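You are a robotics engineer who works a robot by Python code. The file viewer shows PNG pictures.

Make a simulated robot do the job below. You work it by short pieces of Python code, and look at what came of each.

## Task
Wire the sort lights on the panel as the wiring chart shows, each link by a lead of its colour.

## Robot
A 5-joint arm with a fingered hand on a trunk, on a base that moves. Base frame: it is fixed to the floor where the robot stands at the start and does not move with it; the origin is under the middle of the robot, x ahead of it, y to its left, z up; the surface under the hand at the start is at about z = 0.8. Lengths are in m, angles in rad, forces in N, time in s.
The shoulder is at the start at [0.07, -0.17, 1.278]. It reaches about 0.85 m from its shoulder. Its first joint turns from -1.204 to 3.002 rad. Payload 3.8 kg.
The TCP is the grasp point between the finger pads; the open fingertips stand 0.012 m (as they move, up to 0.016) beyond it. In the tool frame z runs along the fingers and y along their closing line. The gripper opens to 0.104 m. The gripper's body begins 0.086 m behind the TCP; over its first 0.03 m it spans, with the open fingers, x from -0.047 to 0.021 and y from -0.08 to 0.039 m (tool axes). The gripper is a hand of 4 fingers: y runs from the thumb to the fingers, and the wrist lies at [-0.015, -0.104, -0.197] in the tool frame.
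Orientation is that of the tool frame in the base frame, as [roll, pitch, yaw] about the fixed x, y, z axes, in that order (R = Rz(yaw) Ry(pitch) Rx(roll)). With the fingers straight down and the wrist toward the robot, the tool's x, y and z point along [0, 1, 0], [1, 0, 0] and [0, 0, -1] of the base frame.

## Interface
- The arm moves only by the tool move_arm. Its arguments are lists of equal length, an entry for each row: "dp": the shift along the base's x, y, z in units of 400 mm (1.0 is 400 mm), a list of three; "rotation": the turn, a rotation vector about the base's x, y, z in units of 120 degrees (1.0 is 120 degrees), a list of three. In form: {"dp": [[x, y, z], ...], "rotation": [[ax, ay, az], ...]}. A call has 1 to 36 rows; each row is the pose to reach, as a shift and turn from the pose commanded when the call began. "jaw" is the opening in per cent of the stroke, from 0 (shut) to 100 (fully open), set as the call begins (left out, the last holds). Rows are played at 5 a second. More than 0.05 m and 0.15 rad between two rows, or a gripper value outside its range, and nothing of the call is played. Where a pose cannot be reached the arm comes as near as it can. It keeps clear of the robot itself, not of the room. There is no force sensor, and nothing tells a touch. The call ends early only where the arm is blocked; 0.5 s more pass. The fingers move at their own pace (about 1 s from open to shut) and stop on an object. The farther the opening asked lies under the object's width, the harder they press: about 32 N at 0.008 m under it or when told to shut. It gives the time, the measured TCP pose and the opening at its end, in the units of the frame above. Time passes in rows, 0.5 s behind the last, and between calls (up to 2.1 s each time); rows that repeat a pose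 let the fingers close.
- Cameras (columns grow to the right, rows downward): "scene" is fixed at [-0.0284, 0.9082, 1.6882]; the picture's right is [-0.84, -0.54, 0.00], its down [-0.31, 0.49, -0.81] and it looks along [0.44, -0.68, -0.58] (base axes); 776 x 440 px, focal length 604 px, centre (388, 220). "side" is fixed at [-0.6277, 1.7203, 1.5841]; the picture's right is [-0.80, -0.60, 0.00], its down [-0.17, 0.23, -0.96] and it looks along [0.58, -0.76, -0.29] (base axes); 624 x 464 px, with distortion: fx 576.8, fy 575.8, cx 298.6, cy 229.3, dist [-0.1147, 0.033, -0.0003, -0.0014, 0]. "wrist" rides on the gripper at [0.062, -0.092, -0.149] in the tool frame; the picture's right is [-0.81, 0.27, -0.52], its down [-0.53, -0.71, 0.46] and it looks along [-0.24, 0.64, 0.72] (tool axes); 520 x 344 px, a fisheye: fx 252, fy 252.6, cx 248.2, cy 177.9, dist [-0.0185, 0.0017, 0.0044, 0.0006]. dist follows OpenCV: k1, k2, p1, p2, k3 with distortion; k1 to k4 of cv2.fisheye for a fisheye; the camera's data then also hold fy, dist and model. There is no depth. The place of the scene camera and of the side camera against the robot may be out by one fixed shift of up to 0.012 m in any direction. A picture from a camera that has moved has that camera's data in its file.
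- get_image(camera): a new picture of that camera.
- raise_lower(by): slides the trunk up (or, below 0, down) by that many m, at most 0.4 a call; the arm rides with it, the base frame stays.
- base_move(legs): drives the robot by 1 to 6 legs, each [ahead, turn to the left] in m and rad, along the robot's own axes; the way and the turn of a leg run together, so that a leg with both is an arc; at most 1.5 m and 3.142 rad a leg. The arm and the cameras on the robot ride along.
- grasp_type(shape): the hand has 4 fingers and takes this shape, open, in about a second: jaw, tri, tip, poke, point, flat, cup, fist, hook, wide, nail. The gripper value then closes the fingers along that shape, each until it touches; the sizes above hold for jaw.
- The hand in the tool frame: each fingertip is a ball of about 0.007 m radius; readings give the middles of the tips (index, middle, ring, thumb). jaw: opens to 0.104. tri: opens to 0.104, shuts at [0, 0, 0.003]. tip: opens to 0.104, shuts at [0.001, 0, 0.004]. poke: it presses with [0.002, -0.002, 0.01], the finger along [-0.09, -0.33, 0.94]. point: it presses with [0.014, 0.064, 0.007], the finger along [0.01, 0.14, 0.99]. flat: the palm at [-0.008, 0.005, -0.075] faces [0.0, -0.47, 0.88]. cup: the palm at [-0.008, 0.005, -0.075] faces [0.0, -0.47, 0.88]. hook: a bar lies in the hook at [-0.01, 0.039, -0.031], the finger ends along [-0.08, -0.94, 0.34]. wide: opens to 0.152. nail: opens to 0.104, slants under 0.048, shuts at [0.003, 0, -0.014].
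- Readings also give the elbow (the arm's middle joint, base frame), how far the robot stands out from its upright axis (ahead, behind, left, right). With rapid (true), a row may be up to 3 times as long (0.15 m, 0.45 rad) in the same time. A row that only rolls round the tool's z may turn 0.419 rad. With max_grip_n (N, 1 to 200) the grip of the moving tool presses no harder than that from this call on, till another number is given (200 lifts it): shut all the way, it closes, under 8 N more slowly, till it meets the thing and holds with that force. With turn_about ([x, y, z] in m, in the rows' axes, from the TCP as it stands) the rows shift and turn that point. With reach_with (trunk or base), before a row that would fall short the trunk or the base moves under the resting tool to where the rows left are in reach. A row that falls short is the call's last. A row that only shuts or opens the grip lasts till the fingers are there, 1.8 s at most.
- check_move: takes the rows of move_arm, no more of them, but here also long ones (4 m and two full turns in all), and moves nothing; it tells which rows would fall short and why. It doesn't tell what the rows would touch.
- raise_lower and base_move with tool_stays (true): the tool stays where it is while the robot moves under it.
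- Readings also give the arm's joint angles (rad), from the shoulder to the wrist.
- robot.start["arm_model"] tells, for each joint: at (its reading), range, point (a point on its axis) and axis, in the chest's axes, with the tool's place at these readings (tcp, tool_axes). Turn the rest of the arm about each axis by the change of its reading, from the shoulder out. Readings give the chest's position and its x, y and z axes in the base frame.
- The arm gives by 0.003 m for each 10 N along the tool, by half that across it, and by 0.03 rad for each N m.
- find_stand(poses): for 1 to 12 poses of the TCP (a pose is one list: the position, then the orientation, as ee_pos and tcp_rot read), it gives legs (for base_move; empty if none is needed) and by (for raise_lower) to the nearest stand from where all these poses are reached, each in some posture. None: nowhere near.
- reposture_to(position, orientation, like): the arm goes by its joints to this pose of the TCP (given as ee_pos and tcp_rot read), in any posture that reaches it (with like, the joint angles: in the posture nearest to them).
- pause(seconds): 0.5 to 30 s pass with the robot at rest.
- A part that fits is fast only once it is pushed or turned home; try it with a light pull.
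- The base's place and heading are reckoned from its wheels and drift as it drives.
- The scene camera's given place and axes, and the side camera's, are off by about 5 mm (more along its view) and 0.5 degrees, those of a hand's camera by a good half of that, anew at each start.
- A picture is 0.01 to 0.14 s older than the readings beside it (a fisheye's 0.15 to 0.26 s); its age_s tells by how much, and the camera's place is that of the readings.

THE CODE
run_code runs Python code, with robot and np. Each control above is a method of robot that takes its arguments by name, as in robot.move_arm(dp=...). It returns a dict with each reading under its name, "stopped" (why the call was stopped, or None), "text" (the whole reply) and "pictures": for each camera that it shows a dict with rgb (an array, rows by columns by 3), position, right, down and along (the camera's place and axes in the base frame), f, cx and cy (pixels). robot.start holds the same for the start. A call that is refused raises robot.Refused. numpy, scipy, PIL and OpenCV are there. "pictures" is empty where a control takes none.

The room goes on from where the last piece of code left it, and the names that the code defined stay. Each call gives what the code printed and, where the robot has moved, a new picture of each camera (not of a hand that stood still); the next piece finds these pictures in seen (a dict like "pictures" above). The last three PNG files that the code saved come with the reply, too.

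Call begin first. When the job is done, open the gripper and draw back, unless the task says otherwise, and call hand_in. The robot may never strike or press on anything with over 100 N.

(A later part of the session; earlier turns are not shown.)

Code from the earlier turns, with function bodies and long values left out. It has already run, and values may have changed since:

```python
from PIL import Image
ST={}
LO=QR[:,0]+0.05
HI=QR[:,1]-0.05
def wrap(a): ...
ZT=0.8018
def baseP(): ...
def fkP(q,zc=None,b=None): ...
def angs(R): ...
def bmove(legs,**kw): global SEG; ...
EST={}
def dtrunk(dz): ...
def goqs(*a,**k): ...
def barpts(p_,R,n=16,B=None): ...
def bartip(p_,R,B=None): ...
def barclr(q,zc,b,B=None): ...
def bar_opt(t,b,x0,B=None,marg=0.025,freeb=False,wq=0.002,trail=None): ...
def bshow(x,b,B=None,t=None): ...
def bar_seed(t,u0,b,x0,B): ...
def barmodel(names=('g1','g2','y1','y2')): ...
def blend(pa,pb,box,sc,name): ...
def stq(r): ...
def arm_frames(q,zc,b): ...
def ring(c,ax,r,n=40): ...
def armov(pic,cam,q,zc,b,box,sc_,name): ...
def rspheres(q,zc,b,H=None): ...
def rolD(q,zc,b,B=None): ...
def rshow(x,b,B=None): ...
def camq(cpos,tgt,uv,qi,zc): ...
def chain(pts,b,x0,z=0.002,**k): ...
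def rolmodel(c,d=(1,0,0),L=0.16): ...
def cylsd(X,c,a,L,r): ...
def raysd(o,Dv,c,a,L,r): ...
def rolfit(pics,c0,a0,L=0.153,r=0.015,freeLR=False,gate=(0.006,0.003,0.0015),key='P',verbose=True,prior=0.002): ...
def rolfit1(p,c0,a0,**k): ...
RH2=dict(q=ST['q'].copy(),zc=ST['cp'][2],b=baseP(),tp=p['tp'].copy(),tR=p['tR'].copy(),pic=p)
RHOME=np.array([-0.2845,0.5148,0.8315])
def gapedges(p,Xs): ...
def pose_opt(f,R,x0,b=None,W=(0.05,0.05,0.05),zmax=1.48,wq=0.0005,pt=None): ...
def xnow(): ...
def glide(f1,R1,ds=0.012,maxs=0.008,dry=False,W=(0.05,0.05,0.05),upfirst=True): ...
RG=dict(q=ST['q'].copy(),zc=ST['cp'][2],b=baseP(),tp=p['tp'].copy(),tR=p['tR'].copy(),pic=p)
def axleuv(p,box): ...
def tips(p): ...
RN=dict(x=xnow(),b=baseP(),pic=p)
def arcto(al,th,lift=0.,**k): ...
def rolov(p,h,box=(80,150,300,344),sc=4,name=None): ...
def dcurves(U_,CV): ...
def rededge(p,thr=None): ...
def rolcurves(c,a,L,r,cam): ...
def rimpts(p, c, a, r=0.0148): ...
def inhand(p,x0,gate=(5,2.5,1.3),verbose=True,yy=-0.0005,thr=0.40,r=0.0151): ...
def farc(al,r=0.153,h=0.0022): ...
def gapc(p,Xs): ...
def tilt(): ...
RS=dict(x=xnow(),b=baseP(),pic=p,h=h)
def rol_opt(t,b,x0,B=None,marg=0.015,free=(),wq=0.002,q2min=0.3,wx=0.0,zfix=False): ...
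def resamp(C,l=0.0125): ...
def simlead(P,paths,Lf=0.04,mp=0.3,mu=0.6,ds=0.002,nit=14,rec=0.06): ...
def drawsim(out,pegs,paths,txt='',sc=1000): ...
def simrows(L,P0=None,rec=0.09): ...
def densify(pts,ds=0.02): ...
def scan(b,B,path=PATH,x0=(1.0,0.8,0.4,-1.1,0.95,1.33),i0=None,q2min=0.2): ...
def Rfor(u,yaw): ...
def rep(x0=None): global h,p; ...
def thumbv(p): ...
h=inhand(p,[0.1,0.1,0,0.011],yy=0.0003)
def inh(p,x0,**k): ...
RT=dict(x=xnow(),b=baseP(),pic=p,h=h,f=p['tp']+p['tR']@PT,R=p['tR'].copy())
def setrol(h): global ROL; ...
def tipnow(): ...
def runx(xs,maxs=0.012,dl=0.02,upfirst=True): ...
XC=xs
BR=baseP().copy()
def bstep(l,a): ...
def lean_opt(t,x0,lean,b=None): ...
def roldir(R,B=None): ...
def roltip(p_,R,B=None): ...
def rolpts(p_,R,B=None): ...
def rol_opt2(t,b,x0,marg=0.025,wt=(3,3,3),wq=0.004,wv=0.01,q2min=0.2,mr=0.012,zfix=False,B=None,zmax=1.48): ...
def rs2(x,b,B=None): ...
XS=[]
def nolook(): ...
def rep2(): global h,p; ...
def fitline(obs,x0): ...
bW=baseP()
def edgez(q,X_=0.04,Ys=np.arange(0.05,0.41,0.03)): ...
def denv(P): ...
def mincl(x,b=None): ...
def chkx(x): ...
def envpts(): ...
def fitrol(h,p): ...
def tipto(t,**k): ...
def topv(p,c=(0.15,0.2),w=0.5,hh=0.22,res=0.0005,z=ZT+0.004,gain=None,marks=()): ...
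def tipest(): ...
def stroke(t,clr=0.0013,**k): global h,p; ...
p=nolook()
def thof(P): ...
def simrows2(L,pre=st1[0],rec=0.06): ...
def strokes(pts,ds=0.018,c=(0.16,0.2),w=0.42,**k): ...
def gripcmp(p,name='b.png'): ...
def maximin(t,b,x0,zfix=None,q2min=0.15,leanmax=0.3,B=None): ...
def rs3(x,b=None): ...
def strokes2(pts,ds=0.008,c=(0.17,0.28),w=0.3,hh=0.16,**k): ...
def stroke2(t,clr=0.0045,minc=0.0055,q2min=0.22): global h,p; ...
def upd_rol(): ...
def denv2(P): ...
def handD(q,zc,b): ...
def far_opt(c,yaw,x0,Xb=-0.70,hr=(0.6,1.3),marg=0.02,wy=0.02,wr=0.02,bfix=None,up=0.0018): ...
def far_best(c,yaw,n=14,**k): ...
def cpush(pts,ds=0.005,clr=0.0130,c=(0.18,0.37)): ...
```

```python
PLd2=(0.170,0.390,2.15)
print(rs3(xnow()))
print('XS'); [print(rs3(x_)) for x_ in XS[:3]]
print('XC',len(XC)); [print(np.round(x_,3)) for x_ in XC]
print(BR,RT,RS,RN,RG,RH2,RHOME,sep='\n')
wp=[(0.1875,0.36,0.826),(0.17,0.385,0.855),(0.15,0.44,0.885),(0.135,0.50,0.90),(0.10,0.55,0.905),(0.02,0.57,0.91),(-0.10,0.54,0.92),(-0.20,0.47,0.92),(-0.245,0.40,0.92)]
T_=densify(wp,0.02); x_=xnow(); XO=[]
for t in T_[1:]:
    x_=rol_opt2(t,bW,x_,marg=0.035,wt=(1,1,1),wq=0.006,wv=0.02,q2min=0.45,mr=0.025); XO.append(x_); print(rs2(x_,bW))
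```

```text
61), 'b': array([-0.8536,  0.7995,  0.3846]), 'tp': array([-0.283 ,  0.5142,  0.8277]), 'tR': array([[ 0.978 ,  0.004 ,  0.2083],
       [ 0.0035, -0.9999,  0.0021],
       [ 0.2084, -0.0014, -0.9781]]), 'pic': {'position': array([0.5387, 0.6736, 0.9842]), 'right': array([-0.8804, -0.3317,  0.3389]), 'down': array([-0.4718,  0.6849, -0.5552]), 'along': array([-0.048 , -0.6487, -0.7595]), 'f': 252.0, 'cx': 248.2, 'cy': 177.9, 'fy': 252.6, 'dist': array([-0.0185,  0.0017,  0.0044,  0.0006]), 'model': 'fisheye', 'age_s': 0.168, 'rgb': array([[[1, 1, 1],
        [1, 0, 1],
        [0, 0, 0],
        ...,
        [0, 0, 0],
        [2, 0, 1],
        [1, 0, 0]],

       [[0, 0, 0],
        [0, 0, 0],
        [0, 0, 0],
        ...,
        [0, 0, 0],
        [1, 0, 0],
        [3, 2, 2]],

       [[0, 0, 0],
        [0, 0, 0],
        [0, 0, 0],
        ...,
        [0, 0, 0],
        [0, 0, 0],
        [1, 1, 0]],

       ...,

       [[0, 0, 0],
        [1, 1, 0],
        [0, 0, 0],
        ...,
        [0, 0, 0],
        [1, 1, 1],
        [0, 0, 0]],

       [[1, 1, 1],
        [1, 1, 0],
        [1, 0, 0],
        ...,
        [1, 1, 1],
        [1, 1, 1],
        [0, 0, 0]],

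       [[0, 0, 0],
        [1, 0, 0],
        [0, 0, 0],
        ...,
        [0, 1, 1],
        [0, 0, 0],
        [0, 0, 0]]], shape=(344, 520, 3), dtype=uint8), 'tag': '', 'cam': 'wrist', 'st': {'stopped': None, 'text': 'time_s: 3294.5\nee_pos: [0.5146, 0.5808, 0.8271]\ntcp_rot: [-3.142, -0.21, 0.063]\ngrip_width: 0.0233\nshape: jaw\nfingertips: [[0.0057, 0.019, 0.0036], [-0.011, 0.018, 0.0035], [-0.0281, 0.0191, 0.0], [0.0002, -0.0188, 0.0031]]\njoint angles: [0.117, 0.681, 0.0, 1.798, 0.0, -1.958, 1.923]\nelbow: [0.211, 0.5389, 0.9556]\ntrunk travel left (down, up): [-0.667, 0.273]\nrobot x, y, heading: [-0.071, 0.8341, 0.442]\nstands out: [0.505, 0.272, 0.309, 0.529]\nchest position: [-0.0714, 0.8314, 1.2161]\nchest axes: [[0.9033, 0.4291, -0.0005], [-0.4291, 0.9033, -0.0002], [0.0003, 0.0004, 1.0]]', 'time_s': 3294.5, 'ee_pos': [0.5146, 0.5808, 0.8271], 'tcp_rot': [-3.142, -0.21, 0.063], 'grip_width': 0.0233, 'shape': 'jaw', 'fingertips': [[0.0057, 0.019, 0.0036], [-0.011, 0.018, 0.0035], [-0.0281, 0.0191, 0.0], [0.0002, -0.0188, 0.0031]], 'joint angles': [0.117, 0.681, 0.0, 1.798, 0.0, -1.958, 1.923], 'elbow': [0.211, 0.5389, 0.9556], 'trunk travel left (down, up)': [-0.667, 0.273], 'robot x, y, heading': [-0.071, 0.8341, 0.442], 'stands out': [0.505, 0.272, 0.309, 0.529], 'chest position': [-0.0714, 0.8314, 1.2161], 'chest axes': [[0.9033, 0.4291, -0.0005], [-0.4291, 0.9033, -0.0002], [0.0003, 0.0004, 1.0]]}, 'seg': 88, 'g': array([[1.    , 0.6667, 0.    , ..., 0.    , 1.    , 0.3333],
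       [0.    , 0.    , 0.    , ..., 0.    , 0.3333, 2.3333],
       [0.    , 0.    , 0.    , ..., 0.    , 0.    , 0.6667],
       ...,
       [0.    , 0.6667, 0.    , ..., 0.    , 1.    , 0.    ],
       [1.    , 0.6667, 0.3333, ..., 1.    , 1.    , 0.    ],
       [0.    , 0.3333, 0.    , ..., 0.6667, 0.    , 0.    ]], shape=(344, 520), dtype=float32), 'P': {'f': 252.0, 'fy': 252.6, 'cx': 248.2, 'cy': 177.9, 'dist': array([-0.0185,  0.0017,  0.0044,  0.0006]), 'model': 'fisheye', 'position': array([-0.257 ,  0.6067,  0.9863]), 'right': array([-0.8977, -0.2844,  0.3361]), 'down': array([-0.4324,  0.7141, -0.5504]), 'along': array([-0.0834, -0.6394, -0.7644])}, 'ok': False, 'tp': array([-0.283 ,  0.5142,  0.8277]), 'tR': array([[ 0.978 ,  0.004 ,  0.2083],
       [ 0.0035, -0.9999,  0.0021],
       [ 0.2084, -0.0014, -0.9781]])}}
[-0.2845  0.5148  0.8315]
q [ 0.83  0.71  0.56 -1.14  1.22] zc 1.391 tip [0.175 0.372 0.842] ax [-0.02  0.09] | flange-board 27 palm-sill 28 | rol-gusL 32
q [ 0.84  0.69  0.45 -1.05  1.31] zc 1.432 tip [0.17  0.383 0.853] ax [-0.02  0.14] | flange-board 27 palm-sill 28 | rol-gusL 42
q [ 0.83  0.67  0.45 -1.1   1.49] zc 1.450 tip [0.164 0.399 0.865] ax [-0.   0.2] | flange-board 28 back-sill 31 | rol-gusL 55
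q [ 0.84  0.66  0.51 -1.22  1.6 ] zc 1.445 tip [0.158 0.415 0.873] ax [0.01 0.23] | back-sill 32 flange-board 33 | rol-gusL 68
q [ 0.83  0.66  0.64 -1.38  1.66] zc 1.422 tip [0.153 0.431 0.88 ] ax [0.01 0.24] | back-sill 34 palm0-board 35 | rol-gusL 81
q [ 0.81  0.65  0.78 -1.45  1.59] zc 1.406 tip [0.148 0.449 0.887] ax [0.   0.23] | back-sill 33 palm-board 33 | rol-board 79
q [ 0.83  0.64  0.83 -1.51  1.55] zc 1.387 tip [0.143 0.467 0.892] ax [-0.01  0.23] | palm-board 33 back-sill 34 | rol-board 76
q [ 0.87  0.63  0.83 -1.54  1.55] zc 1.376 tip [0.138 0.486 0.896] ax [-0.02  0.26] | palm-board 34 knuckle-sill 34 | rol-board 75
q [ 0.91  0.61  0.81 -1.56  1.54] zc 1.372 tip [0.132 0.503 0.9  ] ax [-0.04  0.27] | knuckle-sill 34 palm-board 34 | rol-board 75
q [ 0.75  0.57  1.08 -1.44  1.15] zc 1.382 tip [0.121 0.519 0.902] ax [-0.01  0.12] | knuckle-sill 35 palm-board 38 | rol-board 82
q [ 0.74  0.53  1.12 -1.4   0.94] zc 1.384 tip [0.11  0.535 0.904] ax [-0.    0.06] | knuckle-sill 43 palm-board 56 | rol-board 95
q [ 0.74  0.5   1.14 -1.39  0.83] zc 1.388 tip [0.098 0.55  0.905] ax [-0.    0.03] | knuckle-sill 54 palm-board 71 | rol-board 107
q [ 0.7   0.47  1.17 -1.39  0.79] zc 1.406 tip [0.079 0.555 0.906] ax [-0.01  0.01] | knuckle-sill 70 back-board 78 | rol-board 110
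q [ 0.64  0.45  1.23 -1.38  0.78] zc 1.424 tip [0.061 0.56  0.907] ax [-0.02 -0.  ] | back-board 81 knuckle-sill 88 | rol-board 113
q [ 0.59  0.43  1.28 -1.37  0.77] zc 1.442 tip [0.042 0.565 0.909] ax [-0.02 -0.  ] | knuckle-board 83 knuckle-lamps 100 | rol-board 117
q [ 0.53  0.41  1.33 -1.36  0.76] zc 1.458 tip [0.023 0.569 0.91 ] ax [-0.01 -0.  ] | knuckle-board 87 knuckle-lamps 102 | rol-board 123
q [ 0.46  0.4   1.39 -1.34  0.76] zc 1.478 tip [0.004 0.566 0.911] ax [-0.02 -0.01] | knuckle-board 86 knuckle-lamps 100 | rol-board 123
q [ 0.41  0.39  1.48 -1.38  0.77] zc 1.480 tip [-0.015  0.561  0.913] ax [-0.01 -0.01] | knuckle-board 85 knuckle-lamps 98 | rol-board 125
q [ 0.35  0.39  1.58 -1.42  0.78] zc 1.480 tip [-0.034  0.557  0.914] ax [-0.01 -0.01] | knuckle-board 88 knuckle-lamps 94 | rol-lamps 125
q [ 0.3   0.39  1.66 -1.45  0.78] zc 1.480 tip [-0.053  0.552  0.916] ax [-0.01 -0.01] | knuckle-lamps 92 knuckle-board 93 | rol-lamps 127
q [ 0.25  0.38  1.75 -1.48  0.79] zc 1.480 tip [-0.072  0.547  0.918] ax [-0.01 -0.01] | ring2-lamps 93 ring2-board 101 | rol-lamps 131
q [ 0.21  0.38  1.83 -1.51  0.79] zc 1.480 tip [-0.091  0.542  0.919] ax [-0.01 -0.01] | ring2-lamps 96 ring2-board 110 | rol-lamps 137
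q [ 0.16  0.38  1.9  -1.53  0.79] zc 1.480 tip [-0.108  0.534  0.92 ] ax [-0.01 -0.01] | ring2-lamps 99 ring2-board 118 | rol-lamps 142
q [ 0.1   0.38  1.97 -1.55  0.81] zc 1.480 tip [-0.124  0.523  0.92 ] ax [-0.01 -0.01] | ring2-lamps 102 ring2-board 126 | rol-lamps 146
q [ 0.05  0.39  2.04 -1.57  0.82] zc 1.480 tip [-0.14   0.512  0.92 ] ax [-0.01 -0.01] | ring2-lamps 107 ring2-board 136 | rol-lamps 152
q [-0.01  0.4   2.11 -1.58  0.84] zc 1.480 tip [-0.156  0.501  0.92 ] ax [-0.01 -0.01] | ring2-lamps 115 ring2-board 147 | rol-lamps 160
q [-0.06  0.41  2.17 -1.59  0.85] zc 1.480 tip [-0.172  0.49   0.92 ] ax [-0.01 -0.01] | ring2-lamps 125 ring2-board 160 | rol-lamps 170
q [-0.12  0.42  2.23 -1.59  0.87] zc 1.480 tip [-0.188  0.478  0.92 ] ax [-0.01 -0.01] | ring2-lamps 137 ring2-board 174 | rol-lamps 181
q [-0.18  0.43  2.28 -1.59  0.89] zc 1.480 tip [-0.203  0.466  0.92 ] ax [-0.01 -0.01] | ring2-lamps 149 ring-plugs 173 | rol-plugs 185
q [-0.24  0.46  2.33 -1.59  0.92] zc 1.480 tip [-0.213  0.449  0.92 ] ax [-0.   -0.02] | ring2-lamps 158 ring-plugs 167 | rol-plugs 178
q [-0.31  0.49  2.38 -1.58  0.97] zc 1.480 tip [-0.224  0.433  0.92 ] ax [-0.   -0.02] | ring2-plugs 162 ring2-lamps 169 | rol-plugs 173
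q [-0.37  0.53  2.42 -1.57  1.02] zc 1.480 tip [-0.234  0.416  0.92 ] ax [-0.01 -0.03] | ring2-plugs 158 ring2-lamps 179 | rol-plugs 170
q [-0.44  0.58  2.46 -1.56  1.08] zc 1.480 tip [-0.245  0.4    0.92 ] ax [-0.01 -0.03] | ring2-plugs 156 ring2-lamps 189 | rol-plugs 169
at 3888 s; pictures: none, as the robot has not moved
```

```python
def show(d):
    if isinstance(d,dict): return {k:(np.round(v,4) if isinstance(v,np.ndarray) else v) for k,v in d.items() if k not in ('pic','p')}
    return d
for nm_ in ('BR','RT','RS','RN','RG','RH2'): print(nm_,show(globals()[nm_]))
print('XC'); [print(np.round(x_,3)) for x_ in XC]
wp=[(0.1875,0.36,0.826),(0.172,0.39,0.845),(0.16,0.44,0.86),(0.148,0.49,0.875),(0.125,0.53,0.895),(0.09,0.55,0.905),(0.02,0.56,0.915),(-0.10,0.54,0.92)]
T_=densify(wp,0.015); x_=xnow(); XO=[]
for t in T_[1:]:
    x_=rol_opt2(t,bW,x_,marg=0.028,wt=(1,1,1),wq=0.006,wv=0.03,q2min=0.45,mr=0.02,zfix=True); XO.append(x_); print(rs2(x_,bW))
```

```text
BR [-0.8533  0.8004  0.3846]
RT {'x': array([ 0.468 ,  0.634 ,  0.913 , -1.571 ,  1.538 ,  1.4325]), 'b': array([-0.8534,  0.8002,  0.3846]), 'h': {'x': array([ 0.1041,  0.0874,  0.0001,  0.0141, -0.0001]), 'c': array([0.0066, 0.0043, 0.0656]), 'a': array([0.1035, 0.0871, 0.9908]), 'tip': array([0.0158, 0.012 , 0.1535]), 'tw': array([-0.2321,  0.4432,  0.7907]), 'aw': array([ 0.0029,  0.0042, -1.0001])}, 'f': array([-0.2327,  0.4426,  0.9421]), 'R': array([[ 0.994 ,  0.0325, -0.1038],
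       [ 0.0416, -0.9952,  0.0874],
       [-0.1004, -0.0913, -0.9908]])}
RS {'x': array([ 0.384 ,  0.703 ,  1.246 , -1.77  ,  1.614 ,  1.3603]), 'b': array([-0.8543,  0.8002,  0.3849]), 'h': {'x': array([ 0.0162, -0.0119, -0.0031,  0.0149, -0.0002]), 'c': array([-0.0021, -0.0012,  0.0654]), 'a': array([ 0.0162, -0.0119,  0.9998]), 'tip': array([-0.0006, -0.0023,  0.1541]), 'tw': array([-0.229 ,  0.4439,  0.7929]), 'aw': array([ 0.0125,  0.0155, -0.9999])}}
RN {'x': array([-0.332 ,  0.681 ,  1.655 , -1.466 ,  2.208 ,  1.3661]), 'b': array([-0.8536,  0.8001,  0.3843])}
RG {'q': array([-0.101,  0.665,  1.484, -1.487,  2.065]), 'zc': np.float64(1.3451), 'b': array([-0.8532,  0.799 ,  0.3847]), 'tp': array([-0.3234,  0.4425,  0.8157]), 'tR': array([[ 0.9795, -0.0033,  0.2011],
       [-0.0034, -0.9999, -0.0003],
       [ 0.2012, -0.0004, -0.9796]])}
RH2 {'q': array([ 0.117,  0.681,  1.798, -1.958,  1.923]), 'zc': np.float64(1.2161), 'b': array([-0.8536,  0.7995,  0.3846]), 'tp': array([-0.283 ,  0.5142,  0.8277]), 'tR': array([[ 0.978 ,  0.004 ,  0.2083],
       [ 0.0035, -0.9999,  0.0021],
       [ 0.2084, -0.0014, -0.9781]])}
XC
[ 0.368  0.654  1.11  -1.581  1.419  1.46 ]
[ 0.385  0.659  1.116 -1.626  1.445  1.48 ]
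[ 0.426  0.66   1.152 -1.802  1.579  1.48 ]
[ 0.458  0.661  1.201 -1.957  1.676  1.48 ]
[ 0.297  0.676  1.48  -1.957  1.499  1.48 ]
[ 0.158  0.684  1.694 -1.957  1.426  1.48 ]
[ 0.037  0.694  1.869 -1.957  1.397  1.48 ]
[-0.07   0.702  2.014 -1.957  1.393  1.48 ]
[-0.165  0.71   2.137 -1.957  1.402  1.48 ]
[-0.251  0.715  2.242 -1.957  1.418  1.48 ]
[-0.329  0.716  2.333 -1.957  1.436  1.48 ]
[-0.4    0.713  2.412 -1.957  1.453  1.48 ]
[-0.428  0.686  2.463 -1.957  1.352  1.48 ]
q [ 0.84  0.74  0.68 -1.27  1.2 ] zc 1.341 tip [0.18  0.371 0.835] ax [-0.01  0.08] | flange-board 26 pip-wall 26 | rol-gusL 32
q [ 0.84  0.72  0.71 -1.29  1.16] zc 1.341 tip [0.175 0.383 0.841] ax [-0.02  0.07] | pip-wall 27 flange-board 28 | rol-gusL 43
q [ 0.85  0.71  0.74 -1.33  1.19] zc 1.341 tip [0.171 0.395 0.846] ax [-0.03  0.09] | palm-sill 27 flange-board 27 | rol-gusL 55
q [ 0.85  0.7   0.75 -1.36  1.22] zc 1.341 tip [0.167 0.409 0.851] ax [-0.03  0.11] | palm-sill 27 flange-board 27 | rol-wall 67
q [ 0.86  0.69  0.77 -1.38  1.22] zc 1.341 tip [0.164 0.423 0.855] ax [-0.03  0.12] | palm-sill 27 flange-board 27 | rol-wall 70
q [ 0.86  0.67  0.8  -1.39  1.2 ] zc 1.341 tip [0.16  0.437 0.859] ax [-0.03  0.12] | flange-board 26 palm-sill 27 | rol-wall 73
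q [ 0.87  0.66  0.81 -1.4   1.2 ] zc 1.341 tip [0.157 0.451 0.863] ax [-0.04  0.13] | flange-board 27 back-sill 27 | rol-wall 76
q [ 0.83  0.62  0.92 -1.32  0.82] zc 1.341 tip [0.154 0.465 0.868] ax [-0.01 -0.01] | flange-board 27 back-sill 27 | rol-wall 84
q [ 0.83  0.6   0.94 -1.33  0.83] zc 1.341 tip [0.151 0.479 0.872] ax [-0. -0.] | back-sill 28 flange-board 33 | rol-wall 87
q [ 0.84  0.59  0.96 -1.34  0.81] zc 1.341 tip [0.147 0.492 0.876] ax [-0.  0.] | knuckle-sill 30 flange-board 40 | rol-wall 92
q [ 0.84  0.57  0.99 -1.36  0.79] zc 1.341 tip [0.14  0.504 0.882] ax [-0.  0.] | knuckle-sill 28 palm0-board 49 | rol-board 97
q [ 0.85  0.56  1.02 -1.38  0.77] zc 1.341 tip [0.133 0.516 0.888] ax [-0.  0.] | knuckle-sill 29 palm0-board 58 | rol-board 100
q [ 0.85  0.54  1.04 -1.4   0.75] zc 1.341 tip [0.126 0.528 0.894] ax [-0.  0.] | knuckle-sill 31 palm-board 65 | rol-board 105
q [ 0.84  0.53  1.09 -1.44  0.74] zc 1.341 tip [0.115 0.536 0.898] ax [-0.01 -0.  ] | knuckle-sill 39 palm-board 69 | rol-board 105
q [ 0.82  0.51  1.15 -1.48  0.74] zc 1.341 tip [0.103 0.543 0.901] ax [-0.01 -0.  ] | knuckle-sill 50 palm-board 72 | rol-board 106
q [ 0.8   0.5   1.22 -1.52  0.74] zc 1.341 tip [0.09  0.55  0.905] ax [-0.01 -0.  ] | knuckle-sill 61 palm-board 77 | rol-board 108
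q [ 0.77  0.49  1.29 -1.57  0.75] zc 1.341 tip [0.075 0.552 0.907] ax [-0.01 -0.  ] | knuckle-sill 75 back-board 76 | rol-board 107
q [ 0.74  0.49  1.37 -1.61  0.76] zc 1.341 tip [0.061 0.554 0.909] ax [-0.01 -0.  ] | knuckle-board 75 knuckle-sill 90 | rol-board 107
q [ 0.71  0.48  1.44 -1.65  0.76] zc 1.341 tip [0.046 0.556 0.911] ax [-0.01 -0.  ] | knuckle-board 73 knuckle-lamps 91 | rol-board 109
q [ 0.68  0.47  1.5  -1.69  0.77] zc 1.341 tip [0.032 0.558 0.913] ax [-0. -0.] | knuckle-board 74 knuckle-lamps 91 | rol-board 111
q [ 0.66  0.46  1.57 -1.73  0.77] zc 1.341 tip [0.017 0.56  0.915] ax [-0. -0.] | knuckle-board 76 knuckle-lamps 92 | rol-board 114
q [ 0.63  0.46  1.64 -1.77  0.78] zc 1.341 tip [0.003 0.557 0.916] ax [-0. -0.] | knuckle-board 75 knuckle-lamps 90 | rol-board 115
q [ 0.6   0.45  1.7  -1.8   0.79] zc 1.341 tip [-0.012  0.555  0.916] ax [-0. -0.] | knuckle-board 76 knuckle-lamps 88 | rol-board 118
q [ 0.57  0.45  1.77 -1.84  0.8 ] zc 1.341 tip [-0.027  0.552  0.917] ax [-0. -0.] | knuckle-board 80 knuckle-lamps 86 | rol-lamps 119
q [ 0.54  0.44  1.83 -1.87  0.8 ] zc 1.341 tip [-0.041  0.55   0.918] ax [-0. -0.] | ring2-board 84 ring2-lamps 85 | rol-lamps 121
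q [ 0.51  0.44  1.89 -1.9   0.8 ] zc 1.341 tip [-0.056  0.547  0.918] ax [-0. -0.] | ring2-lamps 85 ring2-board 89 | rol-lamps 124
q [ 0.49  0.43  1.95 -1.94  0.8 ] zc 1.341 tip [-0.071  0.545  0.919] ax [-0. -0.] | ring2-lamps 87 ring2-board 97 | rol-lamps 128
q [ 0.46  0.42  2.02 -1.96  0.79] zc 1.341 tip [-0.085  0.542  0.919] ax [ 0. -0.] | ring2-lamps 92 ring2-board 107 | rol-lamps 134
q [ 0.41  0.41  2.11 -1.96  0.75] zc 1.341 tip [-0.1   0.54  0.92] ax [ 0.03 -0.  ] | ring2-lamps 103 ring2-board 122 | rol-lamps 141
at 3888 s; pictures: none, as the robot has not moved
```

```python
xs=[xnow()]+XO
print('min along',min(mincl(a_+(b_-a_)*u_) for a_,b_ in zip(xs[:-1],xs[1:]) for u_ in np.linspace(0,1,6)))
print([roltip(*fkP((XO[6]+(XO[7]-XO[6])*u_)[:5],XO[6][5],bW)).round(3) for u_ in (0.25,0.5,0.75)])
goqs([x_[:5] for x_ in XO[:4]],dl=0.008,da=0.04,minc=None); rep2()
if abs(ST['cp'][2]-XO[0][5])<0.008 and h['x'][3]>0.007:
    goqs([x_[:5] for x_ in XO[4:10]],dl=0.008,da=0.04,minc=None); rep2()
```

```text
min along 0.022075564676472436
[array([0.155, 0.455, 0.864]), array([0.154, 0.459, 0.865]), array([0.153, 0.462, 0.866])]
w 0.0212 tilt [ 0.3 -0.6] q [ 0.85  0.7   0.75 -1.36  1.23] zc 1.341 tip [0.167 0.408 0.85 ] ax [-0.03  0.11] | flange-board 26 palm-sill 28 | rol-gusL 66
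  inhand pitch -0.112 side 0.002 across -0.7 top 8.6 r 14.9 | n 90 med 0.11 | tip tool [-0.0183 -0.0009  0.1593] world [0.1666 0.4083 0.8472] axis [-0.031  0.107 -0.994]
w 0.0212 tilt [ 0.3 -0.5] q [ 0.84  0.59  0.96 -1.34  0.82] zc 1.341 tip [0.147 0.494 0.876] ax [0.   0.01] | knuckle-sill 30 flange-board 40 | rol-wall 91
  inhand pitch -0.100 side -0.002 across -0.5 top 9.3 r 14.9 | n 87 med 0.13 | tip tool [-0.0162 -0.0015  0.1589] world [0.1478 0.4931 0.8745] axis [ 0.003 -0.001 -1.   ]
at 3895 s; pictures: scene, wrist, side
```

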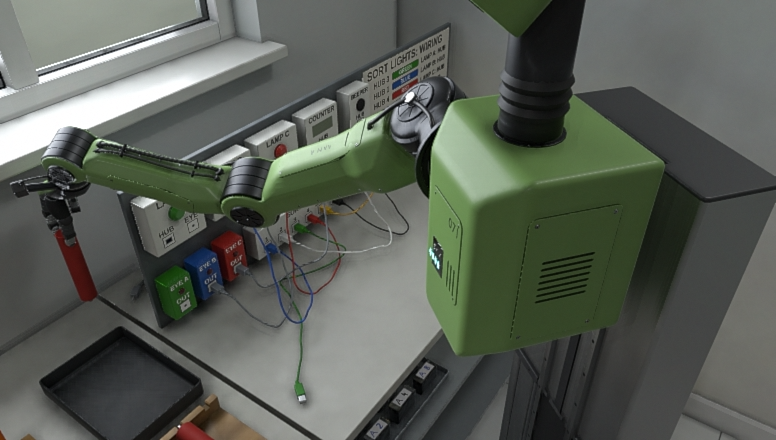

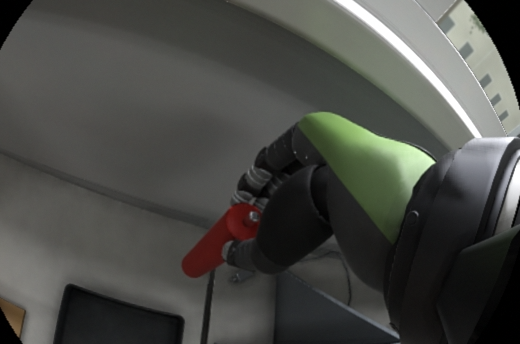

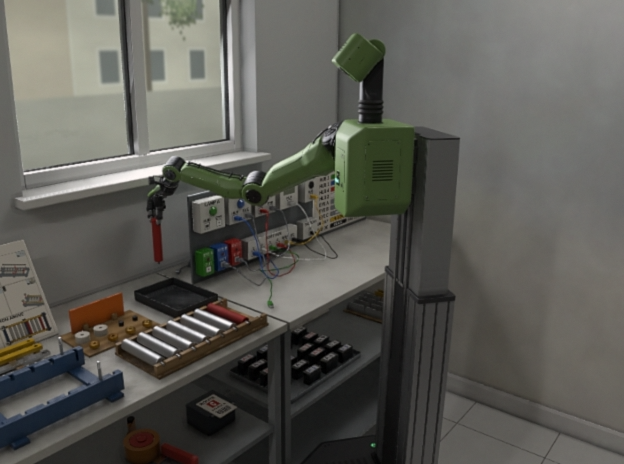

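```python
upd_rol()
goqs([x_[:5] for x_ in XO[10:20]],dl=0.01,da=0.04,minc=None); rep2()
wp=[tipest(),(-0.03,0.55,0.95),(-0.12,0.53,0.98),(-0.20,0.47,0.99),(-0.245,0.40,0.99)]
T_=densify(wp,0.025); x_=xnow(); XO2=[]
for t in T_[1:]:
    x_=rol_opt2(t,bW,x_,marg=0.04,wt=(1,1,1),wq=0.006,wv=0.05,q2min=0.45,mr=0.03); XO2.append(x_); print(rs2(x_,bW))
print([ (roltip(*fkP(x_[:5],x_[5],BR)).round(3), (fkP(x_[:5],x_[5],BR)[1]@roldir(fkP(x_[:5],x_[5],BR)[1])).round(2)) for x_ in XC[::3]])
```

```text
w 0.0210 tilt [ 0.2 -0.3] q [ 0.69  0.47  1.49 -1.69  0.76] zc 1.341 tip [0.032 0.555 0.913] ax [-0.01 -0.01] | knuckle-board 73 knuckle-lamps 89 | rol-board 108
  inhand pitch -0.068 side -0.013 across -0.8 top 9.6 r 15.0 | n 90 med 0.19 | tip tool [-0.0113 -0.0033  0.1589] world [0.0301 0.56   0.9126] axis [-0.019  0.017 -1.   ]
q [ 0.61  0.47  1.6  -1.73  0.81] zc 1.361 tip [0.012 0.554 0.925] ax [-0. -0.] | knuckle-board 73 ring2-lamps 88 | rol-board 110
q [ 0.56  0.46  1.68 -1.75  0.83] zc 1.381 tip [-0.009  0.552  0.937] ax [-0. -0.] | ring2-board 75 ring2-lamps 89 | rol-board 114
q [ 0.5   0.45  1.76 -1.77  0.84] zc 1.401 tip [-0.029  0.55   0.949] ax [-0. -0.] | ring2-board 82 ring-lamps 91 | rol-lamps 118
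q [ 0.44  0.44  1.85 -1.79  0.85] zc 1.417 tip [-0.05   0.545  0.957] ax [-0. -0.] | ring2-board 91 ring2-lamps 93 | rol-lamps 120
q [ 0.38  0.43  1.93 -1.81  0.86] zc 1.432 tip [-0.072  0.541  0.964] ax [-0. -0.] | ring2-lamps 98 ring2-board 103 | rol-lamps 125
q [ 0.32  0.42  2.   -1.82  0.85] zc 1.446 tip [-0.094  0.536  0.971] ax [-0. -0.] | ring2-lamps 108 ring2-board 118 | rol-lamps 134
q [ 0.26  0.41  2.08 -1.83  0.85] zc 1.458 tip [-0.116  0.531  0.979] ax [-0. -0.] | ring2-lamps 120 ring2-board 135 | rol-lamps 145
q [ 0.2   0.41  2.16 -1.84  0.86] zc 1.467 tip [-0.135  0.519  0.982] ax [-0. -0.] | ring2-lamps 128 ring2-board 147 | rol-lamps 152
q [ 0.13  0.42  2.23 -1.86  0.89] zc 1.474 tip [-0.154  0.505  0.984] ax [-0. -0.] | ring2-lamps 137 ring2-board 161 | rol-lamps 160
q [ 0.06  0.43  2.31 -1.87  0.92] zc 1.480 tip [-0.173  0.491  0.987] ax [-0. -0.] | ring2-lamps 149 ring2-board 176 | rol-lamps 171
q [ 0.    0.44  2.39 -1.89  0.94] zc 1.480 tip [-0.191  0.477  0.989] ax [-0. -0.] | pip-lamps 162 pip-board 191 | rol-lamps 184
q [-0.06  0.47  2.46 -1.92  0.99] zc 1.480 tip [-0.207  0.459  0.99 ] ax [-0. -0.] | pip-lamps 173 pip-board 204 | rol-plugs 182
q [-0.04  0.43  2.46 -1.96  0.78] zc 1.480 tip [-0.218  0.441  0.987] ax [-0.01 -0.09] | pip-lamps 181 ftip-plugs 208 | rol-plugs 177
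q [-0.05  0.38  2.46 -1.96  0.48] zc 1.480 tip [-0.228  0.423  0.982] ax [ 0.02 -0.2 ] | ring2-lamps 191 ftip-plugs 214 | rol-plugs 173
q [-0.07  0.34  2.46 -1.96  0.28] zc 1.480 tip [-0.237  0.405  0.975] ax [ 0.04 -0.27] | ring2-lamps 200 ftip-plugs 215 | rol-plugs 170
[(array([-0.259,  0.449,  0.834]), array([-0.16,  0.01, -0.99])), (array([-0.274,  0.476,  0.914]), array([-0.15,  0.06, -0.99])), (array([-0.349,  0.497,  0.923]), array([-0.15, -0.11, -0.98])), (array([-0.426,  0.528,  0.926]), array([-0.12, -0.14, -0.98])), (array([-0.501,  0.561,  0.93 ]), array([-0.16, -0.12, -0.98]))]
at 3900 s; pictures: scene, wrist, side
```

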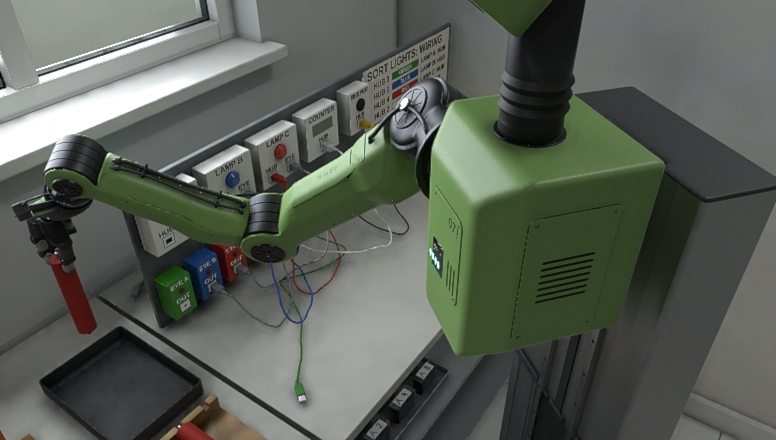

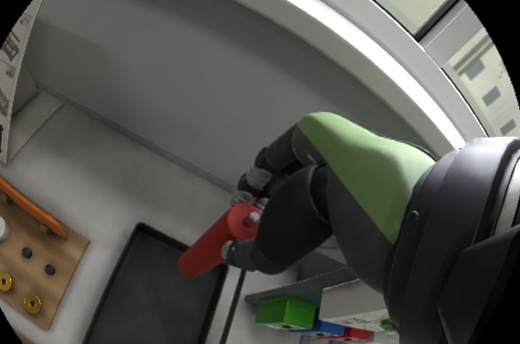

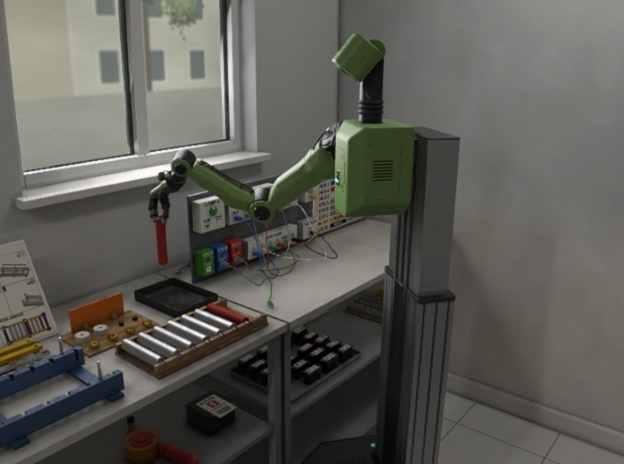

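```python
xa=xnow(); xa[5]=1.478; xb=XO2[9].copy()
for u_ in np.linspace(0,1,4): print(rs2(xa+(xb-xa)*u_,bW))
dtrunk(1.478-ST['cp'][2]); goqs([xb[:5]],dl=0.012,da=0.04,minc=None); rep2()
if h['x'][3]>0.007:
    bmove([[-0.25,0]]); EST.clear(); rep(); print(baseP(),p['ok'])
```

```text
q [ 0.69  0.47  1.49 -1.69  0.76] zc 1.478 tip [0.032 0.556 1.05 ] ax [-0.01 -0.01] | dip-sill 124 ftip-board 133 | rol-board 109
q [ 0.48  0.46  1.77 -1.75  0.82] zc 1.479 tip [-0.026  0.541  1.019] ax [ 0.01 -0.02] | ftip-board 115 ftip-lamps 123 | rol-lamps 108
q [ 0.27  0.44  2.04 -1.81  0.87] zc 1.479 tip [-0.095  0.519  0.997] ax [ 0.01 -0.02] | ring-lamps 117 ring2-board 127 | rol-lamps 122
q [ 0.06  0.43  2.31 -1.87  0.92] zc 1.480 tip [-0.173  0.491  0.987] ax [-0. -0.] | ring2-lamps 149 ring2-board 176 | rol-lamps 171
w 0.0239 tilt [ 0.  -0.2] q [ 0.06  0.43  2.31 -1.87  0.92] zc 1.476 tip [-0.174  0.489  0.983] ax [-0. -0.] | ring2-lamps 148 ring2-board 176 | rol-lamps 172
  inhand pitch -0.078 side -0.014 across -0.8 top 10.7 r 14.6 | n 84 med 0.18 | tip tool [-0.0129 -0.0034  0.1577] world [-0.1756  0.4924  0.9851] axis [-0.014  0.019 -1.   ]
w 0.0239 [  7.9  16.4   3.9  -9.2  17.2   3.6   0.2 -23.    2.7] f [-0.3283  0.296   1.1401] tilt [ 1.  -0.3] zc 1.4777
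  inhand pitch -0.087 side -0.010 across -0.3 top 9.9 r 14.3 | n 87 med 0.13 | tip tool [-0.0138 -0.0028  0.1585] world [-0.33    0.2968  0.9845] axis [-0.012  0.007 -1.   ]
[-0.8254  0.1368  0.9017] True
at 3910 s; pictures: scene, wrist, side
```

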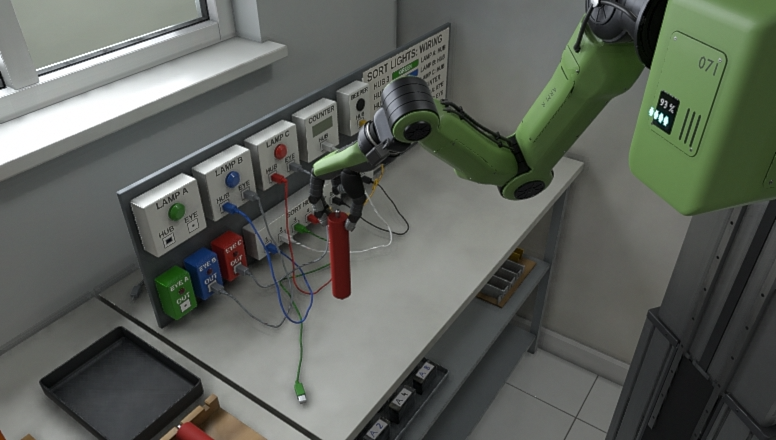

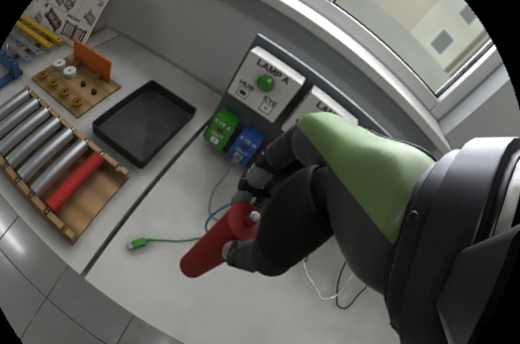

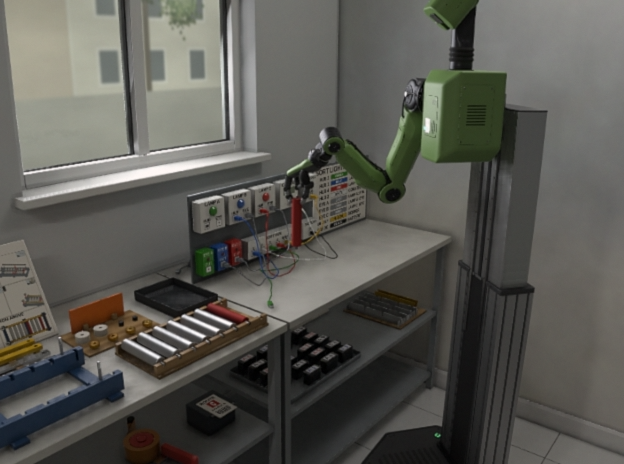

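```python
b=baseP(); v=BR[:2]-b[:2]; a_=np.arctan2(v[1],v[0]); print(a_,np.linalg.norm(v))
bmove([[0,wrap(a_-b[2])]]); EST.clear(); rep(); print(baseP(),p['ok'])
if h['x'][3]>0.007:
    b=baseP(); L_=(BR[:2]-b[:2])@[np.cos(b[2]),np.sin(b[2])]; bmove([[L_,0]]); EST.clear(); rep2(); print(baseP())
```

```text
1.612851831374828 0.6642567385991037
localize: too few 0
w 0.0239 [  8.4  15.8   3.5  -9.2  17.2   3.6  -1.6 -23.2   2.3] f [-0.5584  0.5856  1.14  ] tilt [ 0.3 -0.2] zc 1.4777
  inhand pitch -0.086 side -0.009 across -0.4 top 9.4 r 15.0 | n 90 med 0.18 | tip tool [-0.0138 -0.0026  0.159 ] world [-0.5603  0.5857  0.9839] axis [-0.014  0.002 -1.   ]
[-0.8266  0.1375  1.6217] False
w 0.0222 tilt [ 0.5 -0.3] q [ 0.06  0.43  2.31 -1.87  0.92] zc 1.477 tip [-0.589  1.258  0.985] ax [ 0. -0.] | elbow-sill 686 elbow-lamps 704 | rol-sill 822
  inhand pitch -0.081 side 0.010 across -0.7 top 9.7 r 15.0 | n 79 med 0.10 | tip tool [-0.0133  0.0004  0.1587] world [-0.5905  1.2607  0.9843] axis [-0.005  0.019 -1.   ]
[-0.8584  0.8099  1.6216]
at 3918 s; pictures: scene, wrist, side
```

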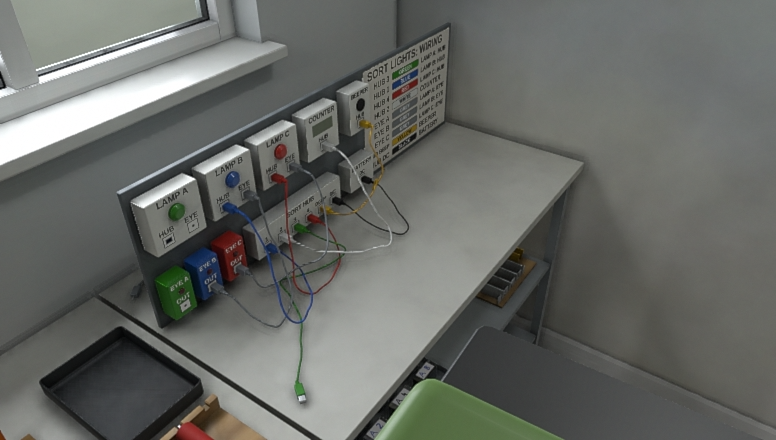

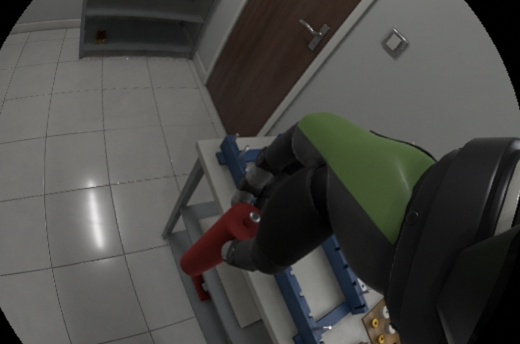

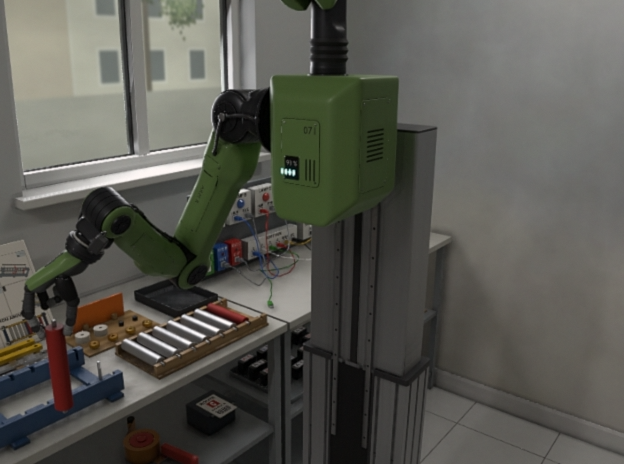

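```python
bmove([[0,wrap(BR[2]-baseP()[2])]]); EST.clear(); rep(); print(baseP(),p['ok'],BR)
```

```text
localize: too few 0
w 0.0220 [  9.4  15.8   4.9  -9.2  17.2   3.6  -0.7 -22.1   3.2] f [-0.3449  0.7043  1.1401] tilt [ 0.1 -0.4] zc 1.4767
  inhand pitch -0.080 side 0.006 across 0.1 top 9.7 r 14.8 | n 85 med 0.22 | tip tool [-0.0124 -0.0003  0.1588] world [-0.3428  0.706   0.9843] axis [ 0.013  0.01  -1.   ]
[-0.8569  0.8091  0.3895] False [-0.8533  0.8004  0.3846]
at 3922 s; pictures: scene, wrist, side
```

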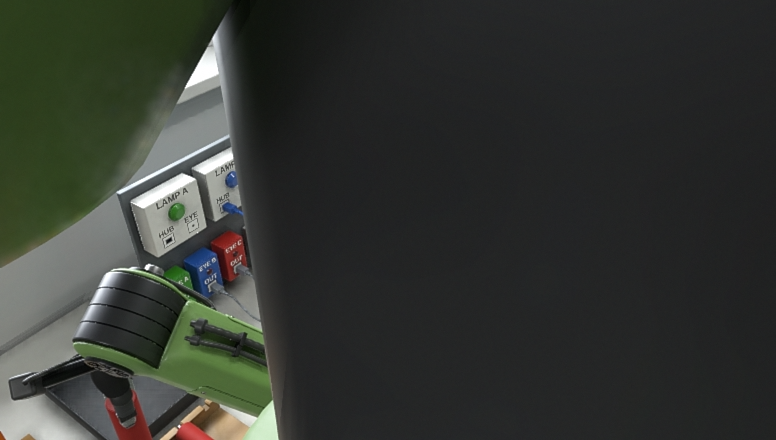

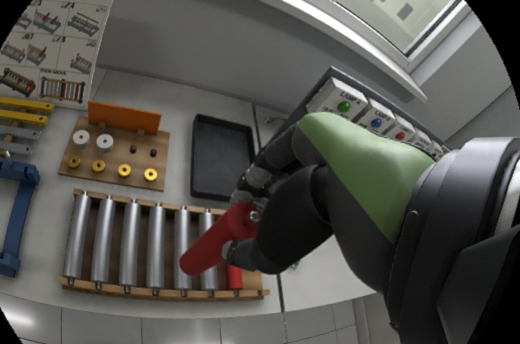

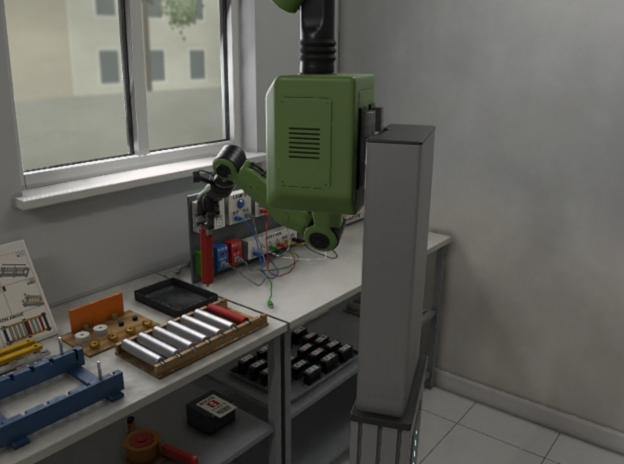

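```python
upd_rol(); b=baseP(); uu=h['a'].copy(); tipT_=h['tip'].copy(); Rt=Rfor(uu,0.0); print(uu,Rt.round(3))
xg,e_,er_=pose_opt(np.array([-0.2326,0.4428,0.7907]),Rt,RT['x'],b,pt=tipT_); print(xg.round(3),e_.round(4),er_.round(3))
xh=xg.copy(); xh[5]=min(1.48,xg[5]+0.05); print(rs2(xh,b))
# path: tip high over the rack, yaw turning on the way
x_=xnow(); t0_=tipest(); y0=angs(EST['tR'])[0]; print('yaw now',y0); XP=[]
for u_ in np.linspace(0,1,13)[1:]:
    t=t0_+(np.array([-0.2326,0.4428,0.90])-t0_)*np.array([u_,u_,u_**2]); x_,e_,er_=pose_opt(t,Rfor(uu,y0*(1-u_)),x_,b,W=(0.05,0.05,0.004),pt=tipT_,wq=0.002); XP.append(x_); print(rs2(x_,b),'yaw %.2f'%angs(fkP(x_[:5],x_[5],b)[1])[0])
```

```text
[-0.0803  0.0059  0.9968] [[ 0.997  0.     0.08 ]
 [-0.    -1.     0.006]
 [ 0.08  -0.006 -0.997]]
[ 0.307  0.681  1.172 -1.585  1.739  1.415] [ 0. -0.  0.] [0. 0. 0.]
q [ 0.31  0.68  1.17 -1.58  1.74] zc 1.465 tip [-0.232  0.443  0.841] ax [ 0. -0.] | pip-plugs 159 cam-lamps 202 | rol-plugs 186
yaw now 1.1626145078521484
q [ 0.08  0.48  2.26 -1.89  1.  ] zc 1.480 tip [-0.333  0.684  0.984] ax [0. 0.] | pip-lamps 379 pip-board 402 | rol-lamps 410 yaw 1.06
q [ 0.09  0.53  2.21 -1.92  1.11] zc 1.480 tip [-0.324  0.662  0.983] ax [0. 0.] | pip-lamps 360 pip-board 383 | rol-lamps 389 yaw 0.93
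q [ 0.1   0.57  2.16 -1.94  1.22] zc 1.480 tip [-0.315  0.641  0.98 ] ax [0. 0.] | pip-lamps 339 pip-board 364 | rol-lamps 369 yaw 0.80
q [ 0.12  0.6   2.1  -1.96  1.32] zc 1.480 tip [-0.306  0.619  0.976] ax [ 0. -0.] | pip-lamps 319 pip-board 346 | rol-lamps 349 yaw 0.67
q [ 0.13  0.62  2.02 -1.98  1.42] zc 1.480 tip [-0.296  0.597  0.97 ] ax [ 0. -0.] | pip-lamps 301 pip-board 329 | rol-lamps 330 yaw 0.54
q [ 0.15  0.65  1.94 -1.98  1.49] zc 1.480 tip [-0.287  0.575  0.964] ax [ 0.   -0.01] | pip-lamps 285 pip-board 315 | rol-lamps 311 yaw 0.43
q [ 0.18  0.66  1.85 -1.98  1.57] zc 1.480 tip [-0.278  0.553  0.956] ax [ 0.   -0.01] | pip-lamps 269 dip-plugs 292 | rol-lamps 293 yaw 0.31
q [ 0.22  0.67  1.73 -1.98  1.66] zc 1.480 tip [-0.269  0.531  0.947] ax [ 0.   -0.01] | pip-lamps 256 dip-plugs 268 | rol-lamps 275 yaw 0.17
q [ 0.26  0.68  1.61 -1.96  1.72] zc 1.480 tip [-0.26   0.509  0.937] ax [ 0.   -0.01] | dip-plugs 245 pip-lamps 245 | rol-plugs 254 yaw 0.05
q [ 0.3   0.69  1.49 -1.92  1.77] zc 1.480 tip [-0.25   0.487  0.926] ax [ 0.   -0.01] | dip-plugs 221 pip-lamps 235 | rol-plugs 231 yaw -0.04
q [ 0.34  0.7   1.35 -1.86  1.8 ] zc 1.480 tip [-0.241  0.465  0.914] ax [-0.   -0.01] | dip-plugs 198 pip-lamps 227 | rol-plugs 208 yaw -0.10
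q [ 0.37  0.7   1.22 -1.77  1.8 ] zc 1.480 tip [-0.232  0.443  0.9  ] ax [ 0.   -0.01] | dip-plugs 175 cam-lamps 210 | rol-plugs 186 yaw -0.14
at 3922 s; pictures: none, as the robot has not moved
```

```python
xh=xg.copy(); xh[5]=ST['cp'][2]
qs=[np.clip(x_[:5],LO,HI) for x_ in XP[:10]]+[xh[:5]]
goqs(qs,dl=0.012,da=0.04,minc=None); rep(); print(baseP(),p['ok'],rs2(xnow(),baseP()))
print(gapc(p,[-0.30,-0.27,-0.2,-0.17]))
Image.fromarray(p['rgb']).resize((1300,860),Image.LANCZOS).save('a.png')
```

```text
w 0.0206 [  9.6  17.7   3.5  -9.6  17.8   4.5  -0.7 -22.1   3.2] f [-0.2419  0.4322  1.0077] tilt [ 0.3 -0.6] zc 1.4767
  inhand pitch -0.051 side -0.006 across 0.4 top 10.1 r 14.9 | n 102 med 0.14 | tip tool [-0.0076 -0.0021  0.1587] world [-0.2373  0.4341  0.8524] axis [ 0.027  0.013 -1.   ]
[-0.86    0.8057  0.3764] True q [ 0.3   0.68  1.17 -1.58  1.74] zc 1.477 tip [-0.241  0.432  0.852] ax [0. 0.] | pip-plugs 161 cam-lamps 206 | rol-plugs 185
[(-0.3, 0.4411, 7.7), (-0.27, 0.4422, 10.7), (-0.2, 0.4422, 11.5), (-0.17, 0.4424, 11.0)]
at 3932 s; pictures: scene, wrist, side, a.png
```

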